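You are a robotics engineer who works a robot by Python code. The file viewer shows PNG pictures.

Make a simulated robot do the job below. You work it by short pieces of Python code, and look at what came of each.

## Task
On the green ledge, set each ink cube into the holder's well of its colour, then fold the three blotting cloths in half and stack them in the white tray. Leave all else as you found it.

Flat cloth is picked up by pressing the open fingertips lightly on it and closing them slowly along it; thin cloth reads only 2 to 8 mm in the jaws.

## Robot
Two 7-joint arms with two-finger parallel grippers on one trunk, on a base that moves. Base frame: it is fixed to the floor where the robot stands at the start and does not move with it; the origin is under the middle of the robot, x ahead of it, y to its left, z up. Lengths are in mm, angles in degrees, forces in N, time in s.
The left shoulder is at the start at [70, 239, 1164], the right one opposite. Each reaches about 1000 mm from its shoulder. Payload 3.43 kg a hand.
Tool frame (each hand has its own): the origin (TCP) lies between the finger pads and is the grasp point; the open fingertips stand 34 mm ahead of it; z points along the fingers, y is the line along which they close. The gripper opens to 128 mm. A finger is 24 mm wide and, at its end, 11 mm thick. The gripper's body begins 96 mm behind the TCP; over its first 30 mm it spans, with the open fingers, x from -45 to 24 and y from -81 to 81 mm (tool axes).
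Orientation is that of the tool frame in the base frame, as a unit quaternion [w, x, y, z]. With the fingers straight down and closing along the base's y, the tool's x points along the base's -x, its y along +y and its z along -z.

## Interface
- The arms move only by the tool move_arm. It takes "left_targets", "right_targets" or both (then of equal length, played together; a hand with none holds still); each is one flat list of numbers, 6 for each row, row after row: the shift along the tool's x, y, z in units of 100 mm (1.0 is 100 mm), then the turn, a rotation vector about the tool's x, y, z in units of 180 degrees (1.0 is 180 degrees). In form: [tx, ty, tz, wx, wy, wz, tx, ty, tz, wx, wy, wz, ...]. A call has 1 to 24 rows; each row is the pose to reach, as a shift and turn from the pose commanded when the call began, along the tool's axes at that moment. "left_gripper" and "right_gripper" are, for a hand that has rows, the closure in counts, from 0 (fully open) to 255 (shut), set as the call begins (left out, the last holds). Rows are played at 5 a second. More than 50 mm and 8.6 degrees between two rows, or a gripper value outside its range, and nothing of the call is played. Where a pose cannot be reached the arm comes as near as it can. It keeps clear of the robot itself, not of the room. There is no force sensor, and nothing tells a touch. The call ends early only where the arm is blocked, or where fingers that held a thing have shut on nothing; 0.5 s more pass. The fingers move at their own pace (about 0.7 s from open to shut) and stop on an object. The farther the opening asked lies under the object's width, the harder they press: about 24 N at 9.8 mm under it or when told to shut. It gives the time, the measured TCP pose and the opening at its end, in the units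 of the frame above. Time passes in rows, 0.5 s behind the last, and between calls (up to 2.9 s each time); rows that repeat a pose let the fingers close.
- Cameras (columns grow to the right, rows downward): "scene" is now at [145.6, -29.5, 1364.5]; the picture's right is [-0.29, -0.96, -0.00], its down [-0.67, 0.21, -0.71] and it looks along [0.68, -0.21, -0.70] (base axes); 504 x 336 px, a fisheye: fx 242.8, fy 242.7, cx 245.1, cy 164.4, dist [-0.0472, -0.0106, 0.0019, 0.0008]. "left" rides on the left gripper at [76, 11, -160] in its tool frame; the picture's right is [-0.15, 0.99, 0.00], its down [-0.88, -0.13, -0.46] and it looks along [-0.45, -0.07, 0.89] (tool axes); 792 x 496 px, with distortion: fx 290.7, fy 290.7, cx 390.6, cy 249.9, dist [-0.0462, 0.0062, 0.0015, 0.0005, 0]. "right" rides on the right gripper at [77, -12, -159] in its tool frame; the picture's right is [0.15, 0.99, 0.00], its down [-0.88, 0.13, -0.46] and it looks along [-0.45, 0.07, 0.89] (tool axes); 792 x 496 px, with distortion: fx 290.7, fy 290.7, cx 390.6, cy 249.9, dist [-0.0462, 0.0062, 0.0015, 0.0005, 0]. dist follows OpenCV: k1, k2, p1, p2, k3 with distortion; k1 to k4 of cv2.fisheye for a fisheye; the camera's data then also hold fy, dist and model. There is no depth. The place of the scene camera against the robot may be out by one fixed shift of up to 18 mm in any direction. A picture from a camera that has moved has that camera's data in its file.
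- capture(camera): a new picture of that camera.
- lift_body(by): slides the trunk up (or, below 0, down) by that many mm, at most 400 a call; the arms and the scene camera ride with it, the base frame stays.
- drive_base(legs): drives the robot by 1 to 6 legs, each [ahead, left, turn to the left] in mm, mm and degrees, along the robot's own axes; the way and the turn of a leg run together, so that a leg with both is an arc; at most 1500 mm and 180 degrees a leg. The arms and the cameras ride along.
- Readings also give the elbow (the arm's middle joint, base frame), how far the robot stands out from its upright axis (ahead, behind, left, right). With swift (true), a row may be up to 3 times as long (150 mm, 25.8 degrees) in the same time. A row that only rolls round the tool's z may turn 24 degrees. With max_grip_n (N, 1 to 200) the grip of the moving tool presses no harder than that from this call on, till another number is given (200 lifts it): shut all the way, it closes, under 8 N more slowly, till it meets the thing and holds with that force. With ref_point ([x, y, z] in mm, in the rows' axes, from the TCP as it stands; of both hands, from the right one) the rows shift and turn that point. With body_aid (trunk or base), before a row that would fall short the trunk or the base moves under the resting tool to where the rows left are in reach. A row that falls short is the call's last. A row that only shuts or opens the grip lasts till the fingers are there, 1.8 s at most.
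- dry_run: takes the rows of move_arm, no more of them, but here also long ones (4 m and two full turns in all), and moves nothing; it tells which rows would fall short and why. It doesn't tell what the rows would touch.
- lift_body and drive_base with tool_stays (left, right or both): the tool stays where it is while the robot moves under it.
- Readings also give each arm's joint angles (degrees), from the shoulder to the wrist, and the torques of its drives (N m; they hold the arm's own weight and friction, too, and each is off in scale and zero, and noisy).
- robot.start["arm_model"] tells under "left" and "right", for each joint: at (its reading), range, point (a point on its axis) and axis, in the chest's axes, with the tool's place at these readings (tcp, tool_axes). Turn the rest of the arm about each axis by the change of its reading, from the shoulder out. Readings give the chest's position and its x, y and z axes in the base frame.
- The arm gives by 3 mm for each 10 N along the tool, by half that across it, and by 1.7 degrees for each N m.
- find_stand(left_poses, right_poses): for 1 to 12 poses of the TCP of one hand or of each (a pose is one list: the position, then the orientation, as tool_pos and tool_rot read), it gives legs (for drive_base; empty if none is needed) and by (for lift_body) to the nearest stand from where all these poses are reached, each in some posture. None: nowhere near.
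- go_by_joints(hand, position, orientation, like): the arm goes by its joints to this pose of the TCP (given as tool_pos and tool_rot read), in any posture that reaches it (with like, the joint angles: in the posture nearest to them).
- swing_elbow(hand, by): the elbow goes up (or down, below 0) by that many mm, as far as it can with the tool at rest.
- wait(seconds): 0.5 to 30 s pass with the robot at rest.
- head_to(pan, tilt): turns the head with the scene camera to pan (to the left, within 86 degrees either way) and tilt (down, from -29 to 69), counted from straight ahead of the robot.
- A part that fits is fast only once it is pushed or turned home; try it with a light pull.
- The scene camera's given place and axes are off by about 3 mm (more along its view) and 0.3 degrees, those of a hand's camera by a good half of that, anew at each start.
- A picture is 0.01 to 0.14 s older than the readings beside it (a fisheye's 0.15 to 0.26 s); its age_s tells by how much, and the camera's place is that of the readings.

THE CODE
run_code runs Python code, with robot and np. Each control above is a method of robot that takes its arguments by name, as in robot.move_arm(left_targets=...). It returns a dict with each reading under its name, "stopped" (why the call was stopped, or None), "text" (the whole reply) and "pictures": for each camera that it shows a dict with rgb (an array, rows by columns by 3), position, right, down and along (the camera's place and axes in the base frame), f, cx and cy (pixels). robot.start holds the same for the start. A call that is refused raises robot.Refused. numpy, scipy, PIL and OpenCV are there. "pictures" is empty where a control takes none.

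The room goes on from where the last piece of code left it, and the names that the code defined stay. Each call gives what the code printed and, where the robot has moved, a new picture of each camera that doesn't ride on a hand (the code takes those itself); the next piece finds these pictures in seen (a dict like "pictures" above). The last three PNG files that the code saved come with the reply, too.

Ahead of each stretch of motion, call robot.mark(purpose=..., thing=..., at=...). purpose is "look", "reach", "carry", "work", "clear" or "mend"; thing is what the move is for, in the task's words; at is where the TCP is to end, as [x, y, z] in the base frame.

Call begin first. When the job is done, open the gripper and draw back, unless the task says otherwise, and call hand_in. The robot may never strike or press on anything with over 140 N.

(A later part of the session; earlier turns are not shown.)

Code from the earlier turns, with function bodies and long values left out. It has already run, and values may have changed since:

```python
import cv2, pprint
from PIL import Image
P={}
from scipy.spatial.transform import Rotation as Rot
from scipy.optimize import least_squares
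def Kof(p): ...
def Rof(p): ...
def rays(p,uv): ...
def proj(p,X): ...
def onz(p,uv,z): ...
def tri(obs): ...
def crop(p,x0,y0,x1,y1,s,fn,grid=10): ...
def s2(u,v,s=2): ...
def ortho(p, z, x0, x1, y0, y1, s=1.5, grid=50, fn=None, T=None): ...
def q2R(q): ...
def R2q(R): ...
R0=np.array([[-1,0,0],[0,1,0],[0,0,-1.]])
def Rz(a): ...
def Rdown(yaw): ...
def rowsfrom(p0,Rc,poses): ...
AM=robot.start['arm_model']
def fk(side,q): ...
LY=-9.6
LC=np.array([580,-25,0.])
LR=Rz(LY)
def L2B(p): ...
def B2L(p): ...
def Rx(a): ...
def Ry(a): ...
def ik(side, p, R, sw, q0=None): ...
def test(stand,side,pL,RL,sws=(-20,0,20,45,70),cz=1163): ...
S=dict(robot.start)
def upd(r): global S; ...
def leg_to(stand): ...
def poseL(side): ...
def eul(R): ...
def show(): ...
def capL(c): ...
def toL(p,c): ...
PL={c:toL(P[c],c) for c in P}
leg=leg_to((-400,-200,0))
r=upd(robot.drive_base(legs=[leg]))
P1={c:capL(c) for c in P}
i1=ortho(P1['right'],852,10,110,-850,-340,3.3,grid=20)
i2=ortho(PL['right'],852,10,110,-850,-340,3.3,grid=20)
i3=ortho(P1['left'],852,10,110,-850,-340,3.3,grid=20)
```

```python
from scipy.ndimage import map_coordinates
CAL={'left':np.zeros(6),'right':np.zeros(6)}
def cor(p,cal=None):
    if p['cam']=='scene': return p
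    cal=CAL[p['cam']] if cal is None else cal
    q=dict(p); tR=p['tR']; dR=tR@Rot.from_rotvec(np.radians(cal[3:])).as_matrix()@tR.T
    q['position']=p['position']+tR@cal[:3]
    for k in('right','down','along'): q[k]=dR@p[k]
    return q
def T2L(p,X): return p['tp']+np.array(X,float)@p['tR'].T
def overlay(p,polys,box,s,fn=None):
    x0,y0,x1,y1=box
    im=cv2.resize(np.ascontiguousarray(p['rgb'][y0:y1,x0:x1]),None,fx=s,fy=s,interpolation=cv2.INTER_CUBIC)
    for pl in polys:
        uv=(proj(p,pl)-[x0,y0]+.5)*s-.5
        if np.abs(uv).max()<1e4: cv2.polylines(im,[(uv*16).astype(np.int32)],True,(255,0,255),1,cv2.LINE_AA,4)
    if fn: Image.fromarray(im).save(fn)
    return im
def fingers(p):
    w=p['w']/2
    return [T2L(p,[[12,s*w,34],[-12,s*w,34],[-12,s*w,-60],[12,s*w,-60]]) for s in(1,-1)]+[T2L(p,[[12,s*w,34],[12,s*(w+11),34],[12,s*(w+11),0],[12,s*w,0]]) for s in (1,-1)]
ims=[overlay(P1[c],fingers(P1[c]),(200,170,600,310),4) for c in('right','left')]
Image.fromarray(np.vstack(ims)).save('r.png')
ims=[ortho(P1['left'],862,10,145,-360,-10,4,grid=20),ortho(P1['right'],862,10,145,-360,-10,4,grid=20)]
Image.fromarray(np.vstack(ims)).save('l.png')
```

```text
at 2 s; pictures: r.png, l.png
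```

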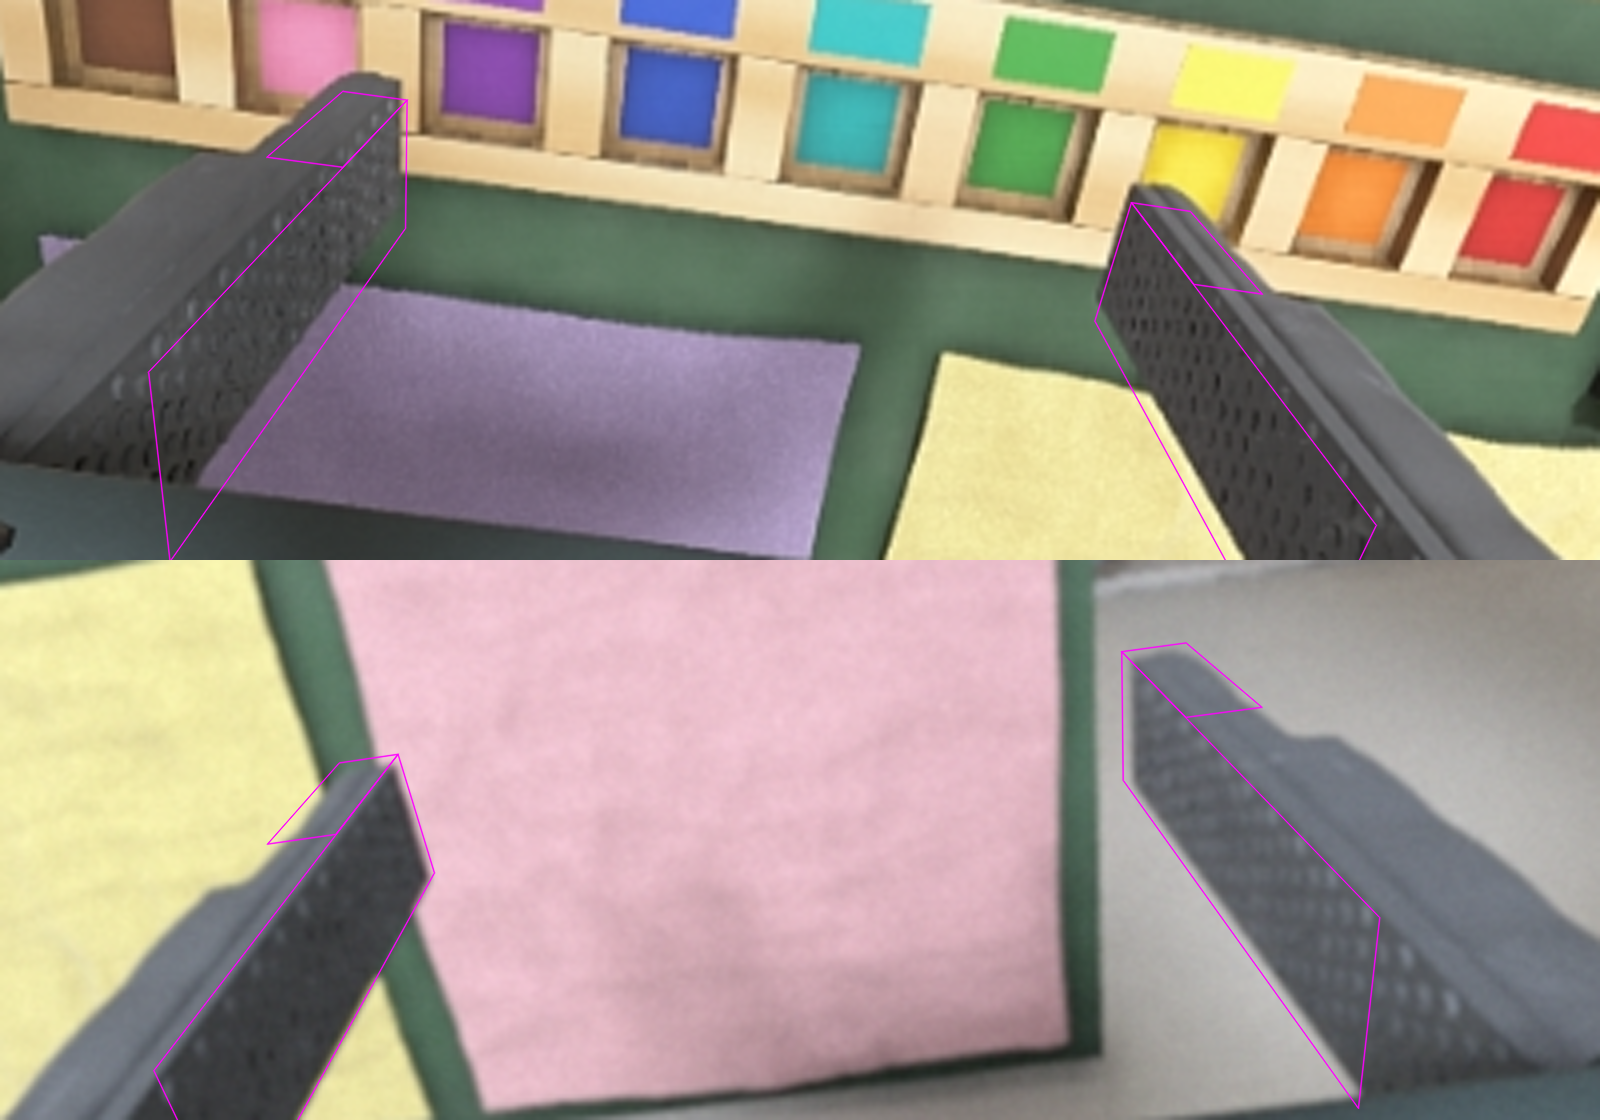

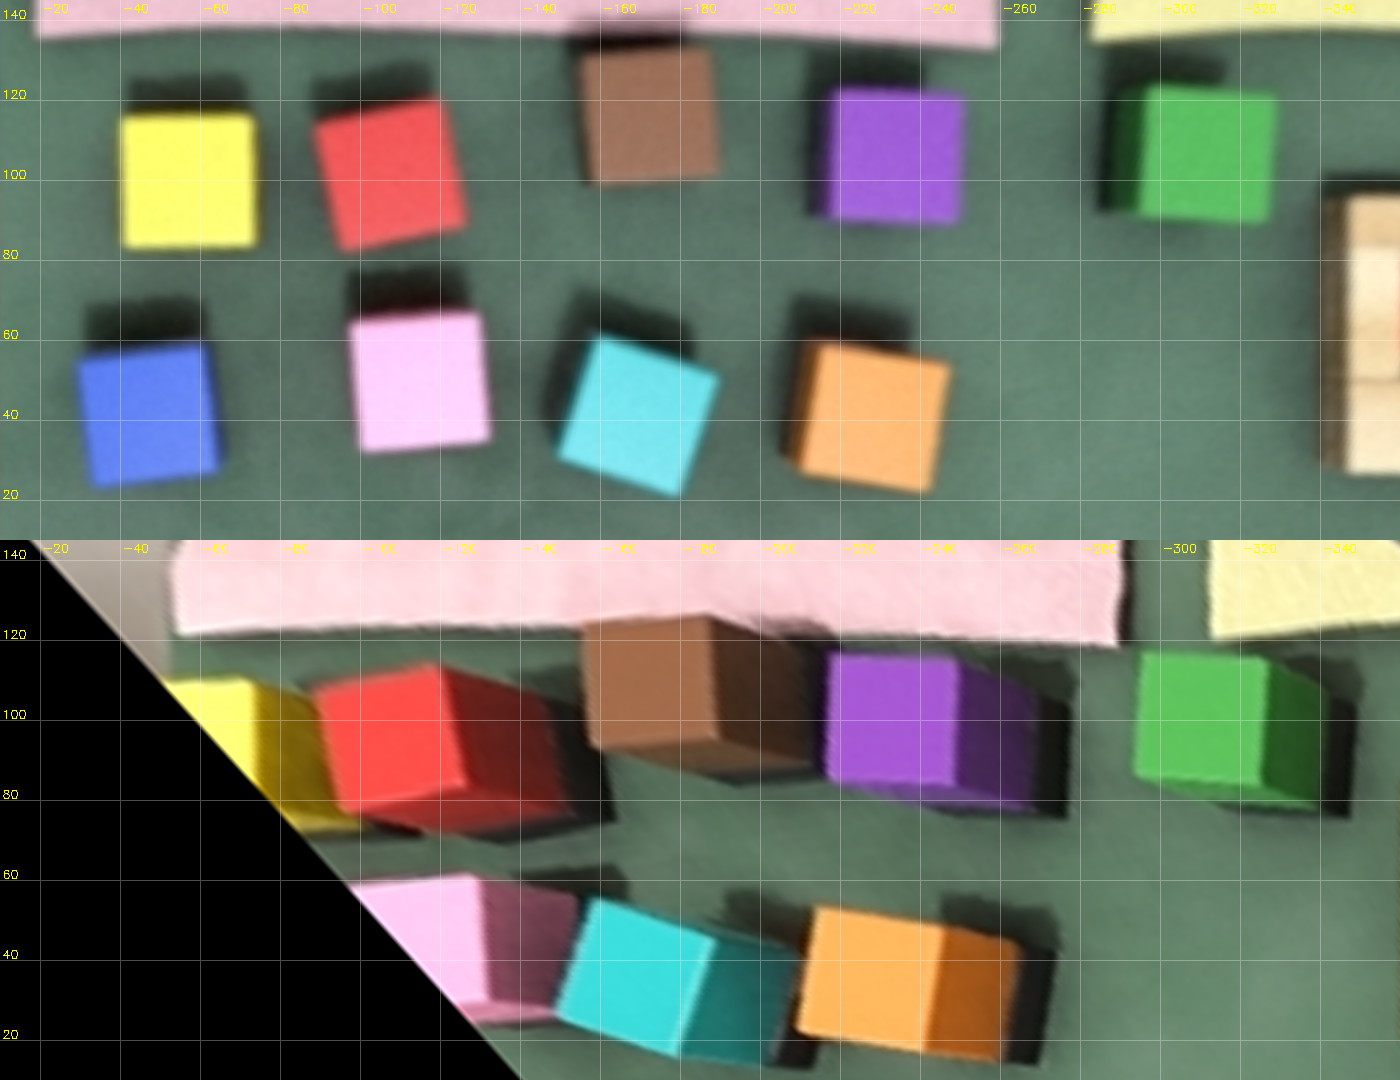

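```python
def densify(wps,rad=25):
    # wps: list of (p,R); returns dense list with rounded corners
    def mix(a,b,t): return (a[0]+(b[0]-a[0])*t, a[1]@Rot.from_rotvec(Rot.from_matrix(a[1].T@b[1]).as_rotvec()*t).as_matrix())
    wps=[(np.array(p,float),R) for p,R in wps]; out=[wps[0]]; cur=wps[0]
    for i in range(1,len(wps)):
        b=wps[i]
        if i<len(wps)-1 and rad>0:
            a=wps[i-1];c=wps[i+1]; la=max(np.linalg.norm(b[0]-a[0]),1e-6);lc=max(np.linalg.norm(c[0]-b[0]),1e-6)
            s=mix(b,a,min(.5,rad/la)); e=mix(b,c,min(.5,rad/lc))
            out+=[mix(cur,s,t) for t in np.linspace(0,1,31)[1:]]
            out+=[mix(mix(s,b,t),mix(b,e,t),t) for t in np.linspace(0,1,21)[1:]]; cur=e
        else:
            out+=[mix(cur,b,t) for t in np.linspace(0,1,31)[1:]]; cur=b
    return out,mix
def ang(A,B): return np.degrees(np.linalg.norm(Rot.from_matrix(A.T@B).as_rotvec()))
def cost(d,v,w): return np.r_[0,np.cumsum([max(np.linalg.norm(b[0]-a[0])/v,ang(a[1],b[1])/w,1e-9) for a,b in zip(d[:-1],d[1:])])]
def profile(n):
    sp=np.ones(n)
    if n>=3: sp[0]=.5; sp[-1]=.4
    if n>=6: sp[1]=.85; sp[-2]=.75; sp[-1]=.3
    return np.cumsum(sp)/sp.sum(), sp.sum()
def plan(paths,v=46,w=8.2,rad=25,n=None):
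    D={}; need=0
    for s,wps in paths.items():
        d,mix=densify([poseL(s)]+list(wps),rad); c=cost(d,v,w); D[s]=(d,c); need=max(need,c[-1])
    if n is None:
        n=1
        while profile(n)[1]<need: n+=1
    fr=profile(n)[0]; out={}
    for s,(d,c) in D.items():
        L=[]
        for f in fr:
            x=f*c[-1]; i=min(max(np.searchsorted(c,x),1),len(c)-1); t=(x-c[i-1])/(c[i]-c[i-1]); L.append(mix(d[i-1],d[i],min(t,1)))
        out[s]=L
    return out
def kw_of(rows):
    kw={}
    for s,L in rows.items():
        p,R=poseL(s); kw[s+'_targets']=rowsfrom(p,R,L)
    return kw
def cnt(w): return int(round(np.clip(255*(1-w/128),0,255)))
def run(rows,grip=None,quiet=False,**k):
    kw=kw_of(rows)
    for s,w in (grip or {}).items(): kw[s+'_gripper']=cnt(w)
    r=upd(robot.move_arm(**kw,**k))
    if r['stopped'] or 'short' in r['text']: print('!!',r['stopped'],[l for l in r['text'].split('\n') if 'short' in l])
    if not quiet: show()
    return r
def dry(rows): return robot.dry_run(**kw_of(rows))['text']
def mark(purpose,thing,atL): robot.mark(purpose=purpose,thing=thing,at=[round(float(x),1) for x in L2B(atL)])
rows=plan({'right':[([105.5,-311,940],Rdown(-93.5))],'left':[([150,220,1088],Rdown(0))]})
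print(len(rows['right']),dry(rows))
mark('reach','green ink cube',[105.5,-311,940])
run(rows,{'right':44})
V=[capL('right')]
Image.fromarray(V[-1]['rgb']).resize((1584,992),Image.LANCZOS).save('r.png')
```

```text
13 every row is in reach
t 6.0 stopped None base [-402.33 -199.08] -0.2 chest z 1160.5
  left [ 148.56  221.98 1088.2 ] [-0.01  0.11 -0.16] w 128.0 elbow [-120.  406. 1225.] q [ 106.   63.  -86.  102.  -79.  106. -140.]
  right [ 104.71 -309.07  941.2 ] [ -0.07  -0.09 -93.31] w 44.4 elbow [  41. -642. 1193.] q [ 95.  32. -93. 118. -87.  87.  -1.]
at 6 s; pictures: scene, r.png
```

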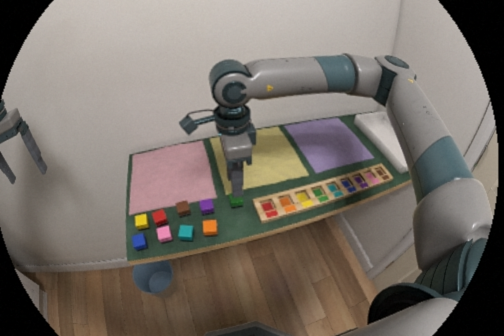

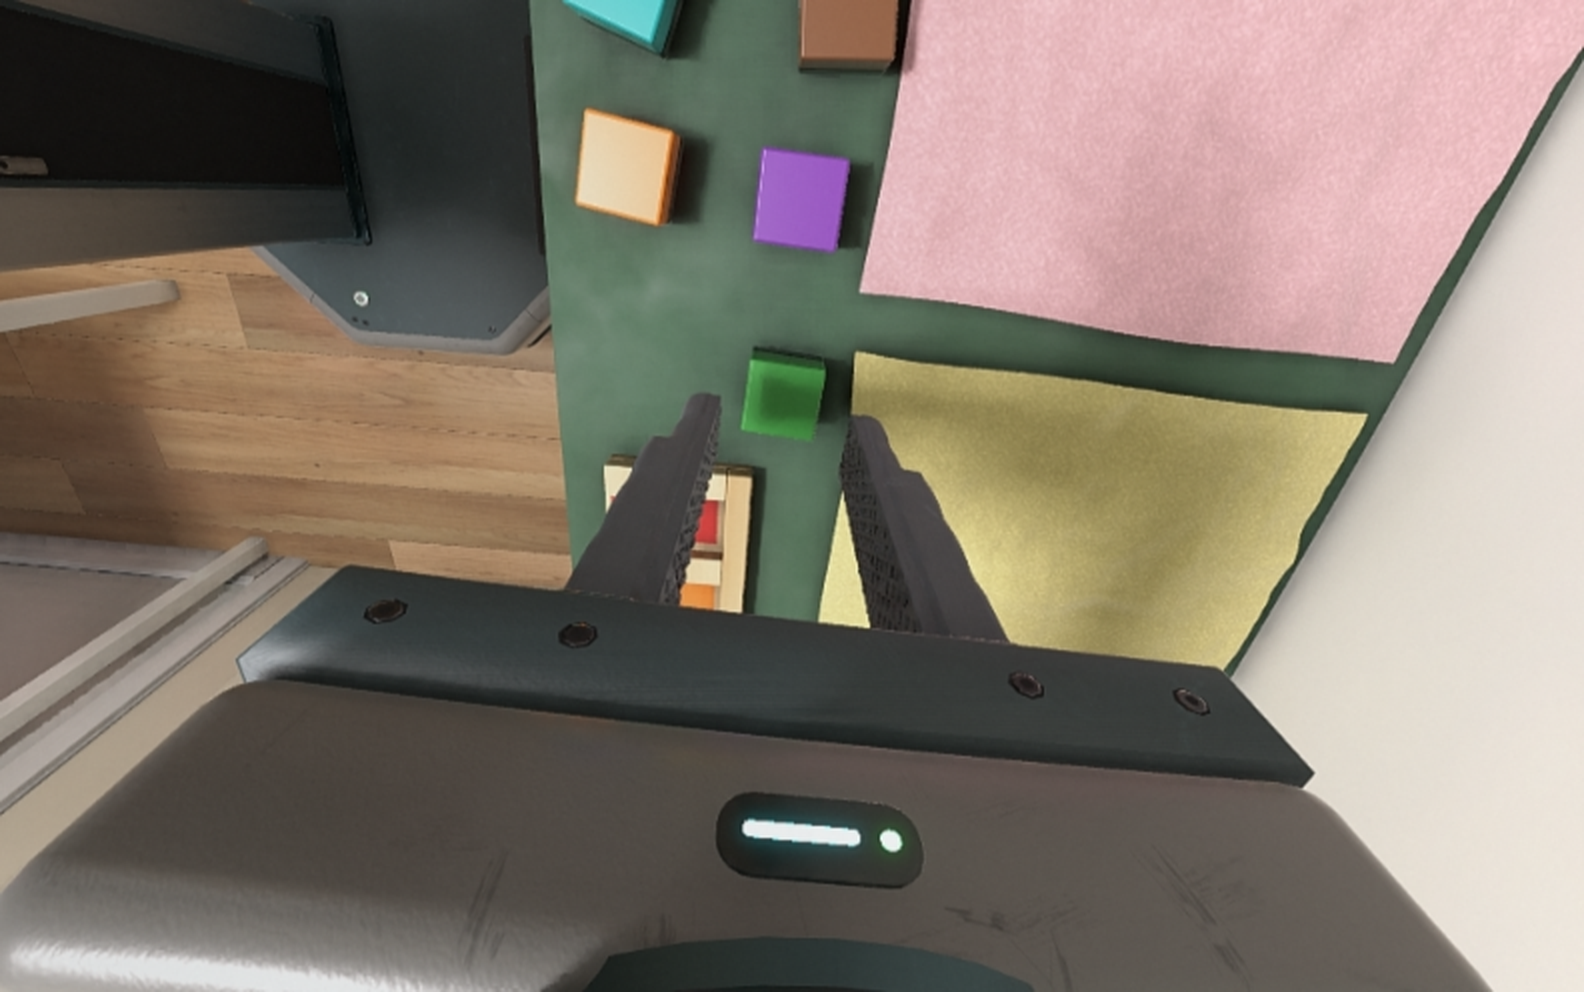

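```python
def rect(cu,cv,yaw,a,b,z):
    c=np.array([[a,b],[-a,b],[-a,-b],[a,-b]])/2@Rz(yaw)[:2,:2].T+[cu,cv]; return np.c_[c,np.full(4,z)]
def occl(p,uv):
    # true where the own gripper hides the pixel
    w=p['w']/2; m=np.zeros(p['rgb'].shape[:2],np.uint8); q=cor(p)
    for s in(1,-1):
        for (z0,z1,t0,t1) in((35,-2,11,12),(-2,-75,20,24)):
            X=[[x,s*y,z] for x in(-13,13) for z,t in((z0,t0),(z1,t1)) for y in(w-.5,w+t)]
            cv2.fillConvexPoly(m,cv2.convexHull(proj(q,T2L(p,X)).astype(np.int32)),1)
    m=cv2.dilate(m,np.ones((5,5),np.uint8))
    poly=[[90,325],[160,275],[620,328],[700,400],[792,490],[792,496],[0,496],[0,420]] if p['cam']=='right' else [[160,340],[645,283],[700,340],[792,430],[792,496],[40,496]]
    cv2.fillPoly(m,[np.array(poly)],1)
    u=np.round(uv).astype(int); out=(u[:,0]<4)|(u[:,0]>787)|(u[:,1]<4)|(u[:,1]>491)
    u[out]=0; return out|(m[u[:,1],u[:,0]]>0)
def edges(p,poly,rng=3,n=7,use=(0,1,2,3),mask=True,thr=6):
    q=cor(p); im=p.setdefault('lin',cv2.GaussianBlur(p['rgb'].astype(np.float32),(0,0),.6)); res=[]
    cen=proj(q,poly.mean(0))[0]
    if not(0<cen[0]<792 and 0<cen[1]<496): return res
    ts=np.arange(-rng,rng+.01,.25)
    for e in use:
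        a,b=poly[e],poly[(e+1)%len(poly)]; f=np.linspace(.18,.82,n); X=a+(b-a)*f[:,None]
        uv=proj(q,X); tg=proj(q,X+(b-a)*.01)-uv; tg/=np.linalg.norm(tg,axis=1,keepdims=True); nr=np.c_[tg[:,1],-tg[:,0]]
        nr*=np.sign(((uv-cen)*nr).sum(1))[:,None]
        oc=occl(p,uv) if mask else np.zeros(n,bool)
        for k in range(n):
            if oc[k]: continue
            pr=0
            for o in(-1,0,1):
                s=uv[k]+ts[:,None]*nr[k]+o*tg[k]*.7
                pr=pr+np.stack([map_coordinates(im[...,c],[s[:,1],s[:,0]],order=1) for c in range(3)],1)/3
            g=np.linalg.norm(pr[4:]-pr[:-4],axis=1); j=g.argmax()
            if j==0 or j==len(g)-1 or g[j]<thr: continue
            lo,hi=max(j-3,0),min(j+4,len(g)); ww=np.maximum(g[lo:hi]-.6*g[j],0); t=(ts[2:-2][lo:hi]*ww).sum()/ww.sum()
            res.append((e,f[k],uv[k]+t*nr[k],nr[k]))
    return res
names=['red','orange','yellow','green','teal','blue','purple','pink','brown']
CU={'yellow':[99,-57,0],'red':[100.5,-107.5,11],'brown':[114.5,-172,3.5],'purple':[104.5,-234,-2],'green':[105.5,-311,-3.5],'blue':[40,-47,7.5],'pink':[48.5,-115,4.5],'teal':[40,-169,-18.5],'orange':[39.5,-228,-9]}
HO=dict(u=65.,v=-583.,yaw=0.,pitch=50.,z=852.,lu=-29.3,la=17.,lb=30.,ou=-5.6,oa=69.,ob=461.)
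GEO=dict(zc=863.,a=32.)
def hpt(H,du,dv): return np.array([H['u'],H['v']])+Rz(H['yaw'])[:2,:2]@[du,dv]
def polyof(key,CU,H,G):
    if key[0]=='c': c=CU[key[1]]; return rect(c[0],c[1],c[2],G['a'],G['a'],G['zc'])
    if key[0]=='l': c=hpt(H,H['lu'],(4-key[1])*H['pitch']); return rect(c[0],c[1],H['yaw'],H['la'],H['lb'],H['z'])
    if key[0]=='o': c=hpt(H,H['ou'],0); return rect(c[0],c[1],H['yaw'],H['oa'],H['ob'],H['z'])
CAL['right']=np.array([-4.3,0,0,0,0,0.]); CAL['left']=np.array([1.,0,0,0,0,0.])
cs=lambda l:[('c',n) for n in l]
BAV=[(PL['right'],[('l',i) for i in range(9)]+cs(['orange'])),
     (P1['right'],[('l',i) for i in range(9)]+cs(['green','orange','teal','purple','brown','red'])),
     (PL['left'],[('l',0),('l',1)]+cs(['green','orange','teal','purple','brown','pink'])),
     (P1['left'],[('l',i) for i in range(5)]+cs(names)),
     (V[0],cs(['green','orange','purple']))]
TIP={'right':[([12,-64,34],(300.0,189.3)),([-12,-64,34],(299.8,221.5)),([12,64,34],(482.8,215.8)),([-12,64,34],(473.7,244.6))],
     'left':[([12,-64,34],(298.3,221.0)),([-12,-64,34],(306.3,248.5)),([12,64,34],(482.8,194.2)),([-12,64,34],(483.0,225.5))]}
hk=['u','v','yaw','pitch','z','lu','la','lb']
def BA(iters=(5,3,2)):
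    global CU,HO,GEO
    for rng in iters:
        obs=[[(k,edges(p,polyof(k,CU,HO,GEO),rng)) for k in ks] for p,ks in BAV]
        nv=len(BAV)
        def unpack(x):
            cal={'left':x[:6],'right':x[6:12]}; cu={n:x[12+3*i:15+3*i] for i,n in enumerate(names)}
            H=dict(HO); H.update({k:x[39+i] for i,k in enumerate(hk)}); G=dict(zc=x[47],a=x[48]); return cal,cu,H,G,x[49:].reshape(nv,8)
        def f(x):
            cal,cu,H,G,pv=unpack(x); r=[]
            for (p,ks),ob,d in zip(BAV,obs,pv):
                q=cor(p,cal[p['cam']]+d[:6])
                for k,es in ob:
                    if not es: continue
                    po=polyof(k,cu,H,G); X=np.array([po[e]+(po[(e+1)%4]-po[e])*t for e,t,_,_ in es])
                    r.append((((proj(q,X)-np.array([e[2] for e in es]))*np.array([e[3] for e in es])).sum(1)+d[6+(k[0]=='c')])/.5)
                r.append(d/[.5,.5,.5,.05,.05,.05,.4,.4])
            for c in TIP:
                q=cor(P1[c],cal[c]); r.append(((proj(q,T2L(P1[c],[t[0] for t in TIP[c]]))-[t[1] for t in TIP[c]])/1.2).ravel())
                r.append(cal[c]/[2.5,2.5,2.5,.25,.25,.25])
            r.append([(H['lu']+29.3)/.01,(G['a']-32)/.3])
            return np.concatenate(r)
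        x0=np.r_[CAL['left'],CAL['right'],np.concatenate([CU[n] for n in names]),[HO[k] for k in hk],GEO['zc'],GEO['a'],np.zeros(nv*8)]
        s=least_squares(f,x0,loss='soft_l1',f_scale=1.0,max_nfev=15)
        cal,CU,HO,GEO,pv=unpack(s.x); CAL.update(cal)
        print(rng,len(s.fun),np.median(np.abs(s.fun))*.5)
    print(CAL);print({k:round(float(v),2) for k,v in HO.items()},GEO);print(CU);print(pv)
BA()
q=cor(V[0])
overlay(q,[polyof(('c',n),CU,HO,GEO) for n in names[:]]+[polyof(('o',),CU,HO,GEO)]+fingers(q),(250,0,520,310),4,'r.png');
```

```text
5 1394 0.1490510700504281
3 1378 0.12174410357998983
2 1395 0.1175949679158502
{'left': array([-0.3 , -0.59,  3.46, -0.06,  0.11,  0.13]), 'right': array([-2.92,  1.  , -0.07,  0.04, -0.19,  0.13])}
{'u': 64.58, 'v': -582.55, 'yaw': -0.22, 'pitch': 49.99, 'z': 852.34, 'lu': -29.3, 'la': 24.6, 'lb': 30.81, 'ou': -5.6, 'oa': 69.0, 'ob': 461.0} {'zc': np.float64(862.5546276223438), 'a': np.float64(31.336639588027314)}
{'red': array([ 100.38, -107.97,   11.81]), 'orange': array([  39.95, -227.61,   -9.35]), 'yellow': array([ 98.9 , -57.77,   0.77]), 'green': array([ 105.03, -309.92,   -4.03]), 'teal': array([  40.56, -169.03,  -18.8 ]), 'blue': array([ 40.95, -47.77,   6.79]), 'purple': array([ 104.87, -233.1 ,   -2.25]), 'pink': array([  49.14, -115.07,    4.62]), 'brown': array([ 114.8 , -172.34,    4.08])}
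[[ 0.01 -0.3  -0.08 -0.01 -0.01 -0.   -0.35  0.21]
 [-0.13  0.12 -0.08  0.01 -0.    0.01 -0.4   0.18]
 [-0.06  0.18  0.01  0.   -0.    0.01 -0.04  0.33]
 [ 0.21 -0.15  0.01 -0.01  0.01 -0.   -0.23  0.31]
 [ 0.11  0.    0.14  0.01  0.01  0.    0.   -0.07]]
at 6 s; pictures: r.png
```

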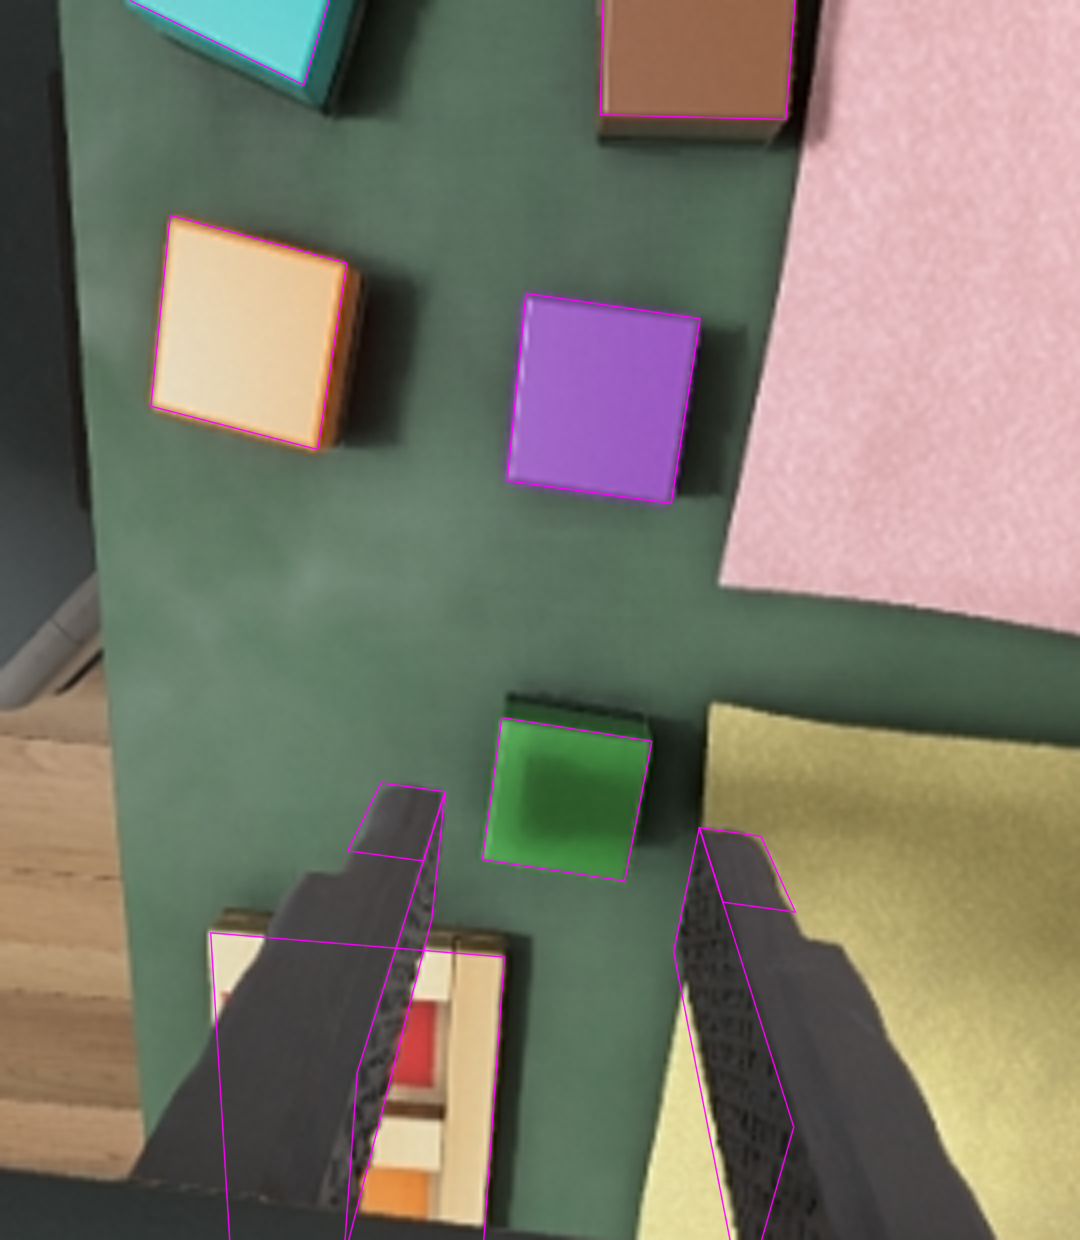

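```python
HO['la']=17.; HO['u']=64.3
BA((1.5,1.5))
def hview(p,z,du0,du1,dv0,dv1,s):
    T=lambda X: np.c_[X[:,:2]@Rz(HO['yaw'])[:2,:2].T+[HO['u'],HO['v']],X[:,2]]
    return ortho(cor(p),z,du0,du1,dv0,dv1,s,grid=0,T=T)
def prof(p,du0,du1,dv0,dv1,axis,thr=10):
    im=hview(p,HO['z'],du0,du1,dv0,dv1,10).astype(float); pr=im.mean(1 if axis=='u' else 0)
    g=np.linalg.norm(pr[6:]-pr[:-6],axis=1); hi=du1 if axis=='u' else dv1
    return [(round(hi-(i+3.5)/10,1),int(g[i])) for i in range(3,len(g)-3) if g[i]>thr and g[i]==g[max(0,i-6):i+7].max()]
for i in(0,3,4,5,8):
    c=(4-i)*50
    print(i,'u',prof(P1['right'],-50,35,c-10,c+10,'u'))
    print(i,'v',[(round(a-c,1),b) for a,b in prof(P1['right'],-10,10,c-25,c+25,'v')])
print(prof(PL['right'],-50,35,-110,-90,'u')); print(prof(P1['left'],-50,35,190,210,'u'))
```

```text
1.5 1347 0.08522263880413973
1.5 1358 0.08832163422615932
{'left': array([ 0.08, -0.75,  3.19, -0.11,  0.03,  0.13]), 'right': array([-3.13,  0.99,  0.15,  0.02, -0.15,  0.15])}
{'u': 64.43, 'v': -582.47, 'yaw': -0.27, 'pitch': 49.96, 'z': 852.18, 'lu': -29.3, 'la': 16.26, 'lb': 29.47, 'ou': -5.6, 'oa': 69.0, 'ob': 461.0} {'zc': np.float64(862.3948731028959), 'a': np.float64(31.324784483647356)}
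{'red': array([ 100.55, -108.03,   11.68]), 'orange': array([  40.07, -227.67,   -9.24]), 'yellow': array([ 98.92, -57.84,   0.76]), 'green': array([ 105.12, -310.  ,   -3.93]), 'teal': array([  40.72, -169.03,  -18.82]), 'blue': array([ 41.08, -47.66,   6.86]), 'purple': array([ 104.94, -233.16,   -2.26]), 'pink': array([  49.25, -115.09,    4.65]), 'brown': array([ 114.95, -172.38,    4.  ])}
[[-0.04 -0.32 -0.1  -0.01 -0.01  0.    0.2   0.2 ]
 [-0.09  0.16  0.03  0.01 -0.    0.01  0.27  0.18]
 [ 0.02  0.24 -0.1  -0.   -0.    0.01 -0.08  0.29]
 [ 0.13 -0.21  0.08 -0.    0.01 -0.01  0.03  0.24]
 [ 0.1   0.01  0.09  0.    0.01 -0.    0.   -0.05]]
0 u [(28.4, 74), (16.9, 52), (14.4, 21), (9.8, 29), (-15.2, 17), (-17.9, 57), (-21.0, 54), (-37.8, 74), (-41.0, 45), (-43.2, 45)]
0 v [(16.7, 88), (10.2, 49), (7.6, 15), (5.6, 43), (-15.8, 10), (-17.8, 68)]
3 u [(30.9, 10), (28.6, 90), (16.9, 72), (14.2, 19), (9.9, 34), (-15.0, 26), (-17.6, 63), (-21.0, 44), (-37.8, 56), (-40.8, 65), (-43.5, 47)]
3 v [(17.2, 93), (14.3, 35), (12.5, 26), (9.9, 45), (-15.2, 49), (-17.8, 30)]
4 u [(28.8, 76), (17.1, 67), (14.1, 13), (9.9, 24), (-15.1, 21), (-17.5, 47), (-21.1, 41), (-38.0, 50), (-40.8, 58), (-43.2, 42)]
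4 v [(17.2, 96), (13.9, 33), (11.4, 34), (-13.8, 32), (-15.6, 14), (-17.5, 49)]
5 u [(28.6, 66), (17.1, 59), (14.2, 15), (9.8, 34), (-15.2, 36), (-17.6, 41), (-21.0, 66), (-37.8, 76), (-40.8, 53), (-43.2, 45)]
5 v [(17.4, 81), (15.1, 51), (12.8, 61), (-12.4, 60), (-13.8, 23), (-15.3, 13), (-17.2, 54)]
8 u [(28.8, 62), (17.1, 62), (14.4, 16), (9.9, 34), (-15.1, 18), (-17.5, 68), (-21.0, 66), (-37.8, 69), (-40.8, 50), (-43.2, 41)]
8 v [(17.7, 90), (-7.9, 33), (-12.1, 24), (-16.8, 76)]
[(28.4, 54), (16.9, 58), (10.9, 11), (6.9, 17), (-17.6, 51), (-20.9, 46), (-38.0, 47), (-41.2, 52), (-45.7, 11), (-48.2, 18)]
[(29.6, 54), (17.4, 17), (13.1, 19), (-12.9, 20), (-16.5, 49), (-21.0, 34), (-37.5, 43), (-40.8, 57)]
at 6 s; pictures: none, as the robot has not moved
```

```python
def well(n): return hpt(HO,-0.25,(4-names.index(n))*HO['pitch'])
ZP=885.
def gripper(side,w,**k): return run({side:[poseL(side)]},{side:w},**k)
def still(side,w,n=1,quiet=False,**k):
    r=upd(robot.move_arm(**{side+'_targets':[0.]*6*n,side+'_gripper':cnt(w)},**k))
    if not quiet: show()
    return r
def inhand(p,zt,x0=(0,0,0),rngs=(5,3,2),use=(0,1,2,3),free_z=False):
    # cube top in the tool frame: x,y,yaw,(z)
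    x=np.array(list(x0)+[zt],float)
    def po(x): return T2L(p,rect(x[0],x[1],x[2],GEO['a'],GEO['a'],x[3]))
    q=cor(p)
    for rng in rngs:
        es=edges(p,po(x),rng,n=11,use=use,mask=False)
        def f(x):
            P_=po(x); X=np.array([P_[e]+(P_[(e+1)%4]-P_[e])*t for e,t,_,_ in es])
            return np.r_[((proj(q,X)-np.array([e[2] for e in es]))*np.array([e[3] for e in es])).sum(1)/.4,(x[3]-zt)/(2 if free_z else .01),x[1]/1.5,x[2]/2]
        s=least_squares(f,x,loss='soft_l1'); x=s.x
    return x,po(x),float(np.median(np.abs(s.fun))*.4)
def wellpoly(n): c=well(n); return rect(c[0],c[1],HO['yaw'],34.6,34.6,HO['z'])
c=CU['green']; Rg=Rdown(-90+c[2])
mark('reach','green ink cube',[c[0],c[1],ZP])
run(plan({'right':[([c[0],c[1],ZP],Rg)]},v=26))
still('right',26.5)
pg=capL('right'); zt=pg['tp'][2]-GEO['zc']
x,po,e=inhand(pg,zt); print(x,e)
i1=overlay(cor(pg),[po],(320,160,460,300),6)
wl=well('green'); p,R=poseL('right'); Rw=Rdown(-90+HO['yaw']); tgt=np.r_[wl,907]-Rw@[x[0],x[1],0]
mark('carry','green ink cube',np.r_[tgt[:2],890])
run(plan({'right':[(p+[0,0,45],R),(tgt+[0,0,23],Rw),(tgt,Rw)]},v=46,rad=30))
ph=capL('right'); V.append(ph)
x2,po,e=inhand(ph,zt,x[:3]); print(x2,e)
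i2=overlay(cor(ph),[po]+[wellpoly(n) for n in names]+[polyof(('l',i),CU,HO,GEO) for i in range(9)],(300,20,510,300),3)
Image.fromarray(np.hstack([i1,i2])).save('r.png')
```

```text
t 7.3 stopped None base [-402.33 -199.08] -0.2 chest z 1160.5
  left [ 148.68  221.9  1088.4 ] [-0.01  0.11 -0.16] w 128.0 elbow [-120.  406. 1225.] q [ 106.   63.  -86.  102.  -79.  106. -140.]
  right [ 104.66 -309.99  885.  ] [  0.36  -0.28 -93.8 ] w 44.4 elbow [  43. -642. 1157.] q [ 90.  32. -96. 118. -94.  85.  -0.]
t 7.9 stopped None base [-402.33 -199.08] -0.2 chest z 1160.5
  left [ 148.68  221.9  1088.3 ] [-0.02  0.23 -0.16] w 128.0 elbow [-120.  406. 1225.] q [ 106.   63.  -86.  102.  -79.  106. -140.]
  right [ 104.15 -310.58  884.9 ] [  0.36  -0.28 -94.37] w 31.4 elbow [  42. -642. 1157.] q [ 90.  32. -96. 118. -94.  85.   0.]
[ 0.01  0.12 -0.14 22.5 ] 0.187745203452524
t 10.7 stopped None base [-402.33 -199.08] -0.2 chest z 1160.9
  left [ 148.73  221.   1088.7 ] [-0.02  0.23 -0.16] w 128.0 elbow [-119.  406. 1226.] q [ 106.   63.  -86.  102.  -79.  106. -140.]
  right [  65.41 -532.45  906.3 ] [ -0.03   0.32 -90.06] w 31.4 elbow [-127. -814. 1168.] q [ 93.  65. -96. 127. -92.  86. -28.]
[-0.03  0.27 -0.23 22.51] 0.2819985662590802
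at 11 s; pictures: scene, r.png
```

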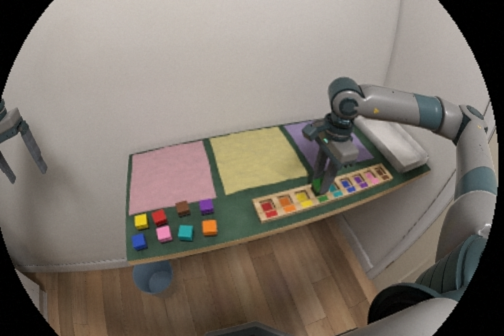

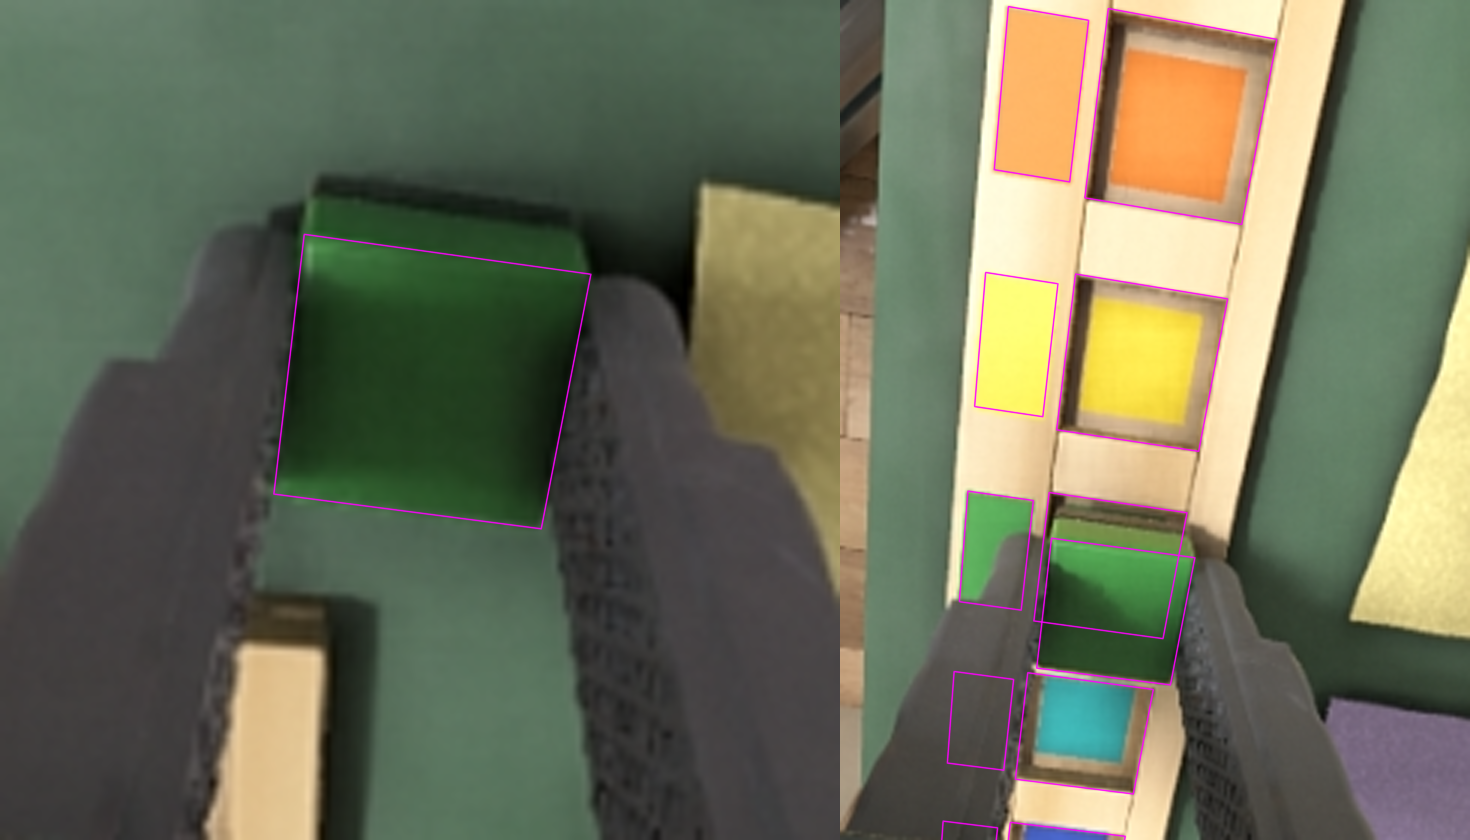

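```python
filled=[]
def fit_holder(p,n):
    i0=names.index(n); q=cor(p); x=np.zeros(4); c0=well(n)
    polys=[polyof(('l',i),CU,HO,GEO) for i in range(max(0,i0-2),min(9,i0+1))]
    uses=[(0,1,2,3)]*len(polys)
    for i in range(max(0,i0-2),i0):
        if names[i] not in filled: polys.append(wellpoly(names[i])); uses.append((0,1,2,3))
    polys.append(wellpoly(n)); uses.append((0,))
    # outer long edges near the well, and the left end
    a=hpt(HO,-6.1,min((4-i0)*50+60,(4-0)*50-20)); 
    if i0<=2:
        a=hpt(HO,-6.1,200); polys.append(rect(a[0],a[1],HO['yaw'],69.4,60.6,HO['z'])); uses.append((0,3))
    def tr(po,x): return np.c_[(po[:,:2]-c0)@Rz(x[2])[:2,:2].T+c0+x[:2],po[:,2]+x[3]]
    for rng in(2.5,1.75):
        ob=[edges(p,tr(po,x),rng,n=9,use=u) for po,u in zip(polys,uses)]
        def f(x):
            r=[]
            for po,es in zip(polys,ob):
                if not es: continue
                P_=tr(po,x); X=np.array([P_[e]+(P_[(e+1)%4]-P_[e])*t for e,t,_,_ in es])
                r.append(((proj(q,X)-np.array([e[2] for e in es]))*np.array([e[3] for e in es])).sum(1)/.5)
            return np.concatenate(r+[x/[2,2,.5,.3]])
        s=least_squares(f,x,loss='soft_l1'); x=s.x
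    return x,[tr(po,x) for po in polys],len(s.fun),float(np.median(np.abs(s.fun))*.5)
def align(p,n,xc):
    h,polys,m,e=fit_holder(p,n)
    cb=T2L(p,[xc[0],xc[1],xc[3]+25]); d=well(n)+h[:2]-cb[:2]
    ax=p['tR']@Rz(xc[2])[:,1]; cyaw=np.degrees(np.arctan2(ax[1],ax[0])); dy=(HO['yaw']+h[2]-cyaw+45)%90-45
    print(n,'holder fit',h,m,round(e,2),'need shift',d,'yaw',round(dy,2),'bottom above top',round(cb[2]-HO['z']-h[3],1))
    return d,dy,cb[2]-HO['z']-h[3],polys
d,dy,hh,polys=align(ph,'green',x2)
def insert(n,d,dy,hh,depth=9.3):
    p,R=poseL('right'); R2=Rz(dy)@R; dd=np.r_[d,0]
    rows=[(p+dd+[0,0,-max(hh-3.5,0)],R2),(p+dd+[0,0,-hh-2],R2),(p+dd+[0,0,-hh-depth],R2)]
    run({'right':rows},quiet=True); print('  target',rows[-1][0],'got',poseL('right')[0],eul(poseL('right')[1]),S['right_width'])
insert('green',d,dy,hh)
pi=capL('right'); x3,po,e=inhand(pi,x2[3],x2[:3],free_z=True); print(x3,e)
overlay(cor(pi),[po]+[wellpoly(n) for n in names],(320,120,470,300),6,'r.png');
```

```text
green holder fit [-0.07 -0.24 -0.22  0.05] 168 0.26 need shift [-1.32 -0.55] yaw -0.66 bottom above top 6.6
  target [  64.09 -533.    890.44] got [  64.79 -532.96  891.  ] [ -0.1    0.23 -90.63] 31.4
[ 0.34  0.13 -0.51 21.49] 0.28894462341656285
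at 12 s; pictures: scene, r.png
```

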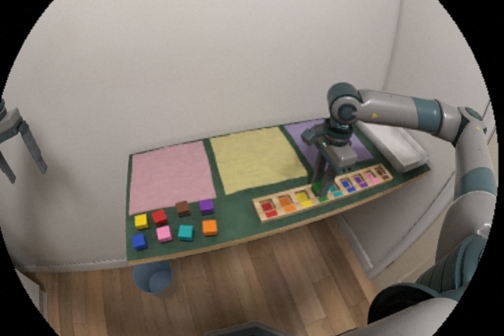

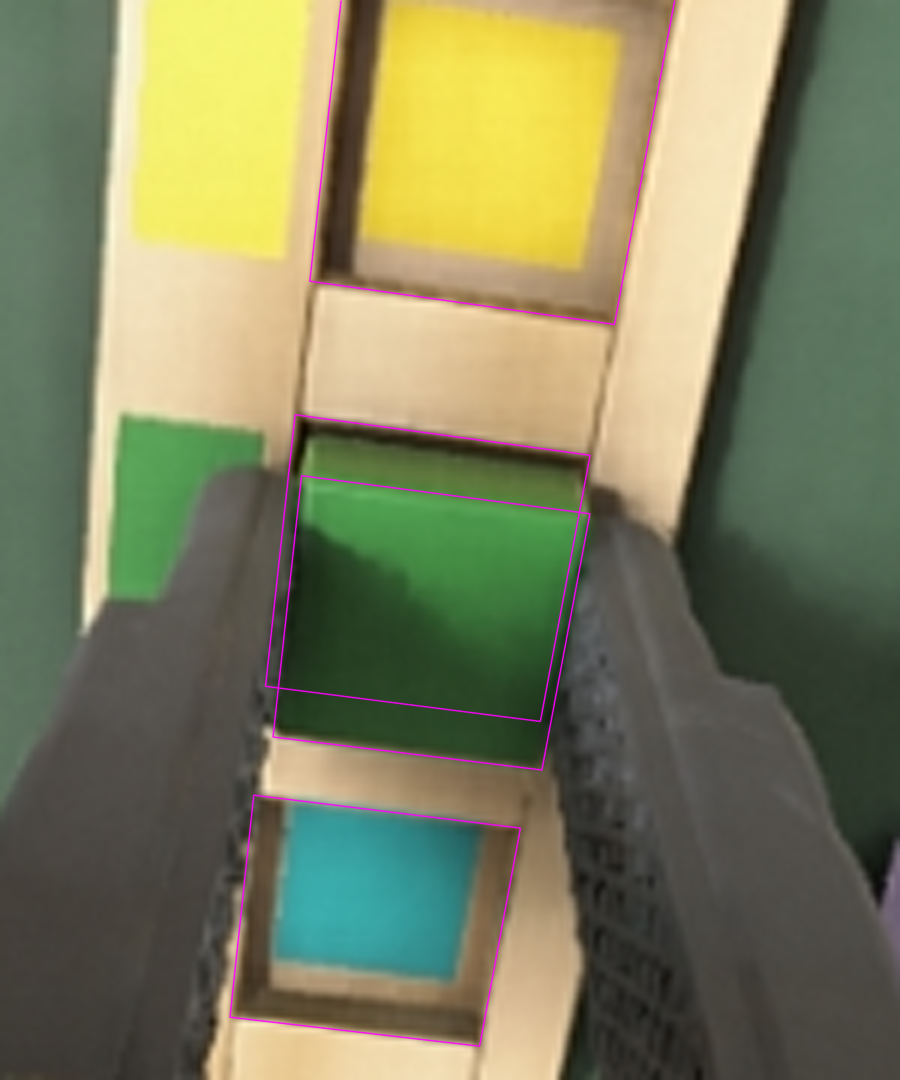

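```python
ZT=940.
def release(n):
    p,_=poseL('right'); mark('clear',n+' ink cube',p+[0,0,50]); still('right',42,quiet=True); filled.append(n)
def fit_cube(p,n):
    q=cor(p); x=np.array(CU[n],float); x0=x.copy()
    po=lambda x: rect(x[0],x[1],x[2],GEO['a'],GEO['a'],GEO['zc'])
    for rng in(3.5,2):
        es=edges(p,po(x),rng,n=11,mask=False)
        def f(x):
            P_=po(x); X=np.array([P_[e]+(P_[(e+1)%4]-P_[e])*t for e,t,_,_ in es])
            return np.r_[((proj(q,X)-np.array([e[2] for e in es]))*np.array([e[3] for e in es])).sum(1)/.4,(x-x0)/3]
        s=least_squares(f,x,loss='soft_l1'); x=s.x
    return x
LOG=[]
def cycle(n,base=-90,zh=904):
    c=CU[n]; Rg=Rdown(base+c[2]); p,R=poseL('right')
    mark('reach',n+' ink cube',[c[0],c[1],ZP])
    run(plan({'right':[([p[0],p[1],ZT],R),([c[0],c[1],ZT],Rg),([c[0],c[1],zh],Rg)]},rad=30),quiet=True)
    pa=capL('right'); c2=fit_cube(pa,n); print(n,'seen off by',c2-c,'hand off by',pa['tp'][:2]-c[:2])
    assert np.abs(c2-c)[:2].max()<3
    Rg=Rdown(base+c2[2]); p,R=poseL('right')
    run({'right':[(np.r_[c2[:2],ZP+8],Rg),(np.r_[c2[:2],ZP],Rg)]},quiet=True)
    still('right',26.5,quiet=True); assert 29.5<S['right_width']<33,S['right_width']
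    pg=capL('right'); zt=pg['tp'][2]-GEO['zc']; x,po,e=inhand(pg,zt,rngs=(3.5,2)); print('  in hand',x,round(e,2),S['right_width'])
    p,R=poseL('right'); Rw=Rdown(-90+HO['yaw']-.2); tgt=np.r_[well(n),907]-Rw@[x[0],x[1],0]
    mark('carry',n+' ink cube',np.r_[tgt[:2],890])
    run(plan({'right':[([p[0],p[1],ZT],R),([tgt[0],tgt[1],ZT],Rw),(tgt,Rw)]},rad=30),quiet=True)
    ph=capL('right'); x2,po2,e=inhand(ph,zt,x[:3],rngs=(3,2)); print('  in hand',x2,round(e,2))
    d,dy,hh,polys=align(ph,n,x2)
    i1=overlay(cor(ph),[po2]+polys,(310,60,490,300),3)
    Image.fromarray(i1).save('r.png')
    assert np.abs(d).max()<3.5 and abs(dy)<2.5 and np.abs(x2-x)[:2].max()<1
    insert(n,d,dy,hh)
    pi=capL('right'); x3,po,e=inhand(pi,x2[3],x2[:3],rngs=(4,2),free_z=True); print('  after',x3,round(e,2))
    i2=overlay(cor(pi),[wellpoly(n)],(330,160,460,280),6)
    LOG.append((n,pa,pg,ph,pi)); Image.fromarray(np.hstack([i1,i2])).save(n+'.png')
    return x3[3]-x2[3]
release('green'); cycle('orange'); show()
```

```text
orange seen off by [-0.28 -0.29 -0.42] hand off by [0.65 0.68]
  in hand [ 1.13  0.03  0.59 22.2 ] 0.44 31.4
  in hand [ 1.04  0.03 -0.3  22.21] 0.17
orange holder fit [-0.06 -0.14 -0.15  0.6 ] 120 0.24 need shift [-0.11  0.59] yaw -0.09 bottom above top 5.9
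  target [  65.01 -434.23  890.67] got [  65.03 -433.63  890.7 ] [ -0.29   0.54 -90.63] 31.4
  after [ 0.85  0.06 -0.47 22.97] 0.16
t 20.8 stopped None base [-402.33 -199.08] -0.2 chest z 1160.0
  left [ 148.66  221.39 1088.5 ] [-0.02  0.23 -0.16] w 128.0 elbow [-119.  406. 1225.] q [ 106.   63.  -86.  102.  -79.  106. -140.]
  right [  65.03 -433.63  890.7 ] [ -0.29   0.54 -90.63] w 31.4 elbow [ -46. -755. 1159.] q [ 90.  52. -96. 128. -93.  85. -13.]
at 21 s; pictures: scene, r.png, orange.png
```

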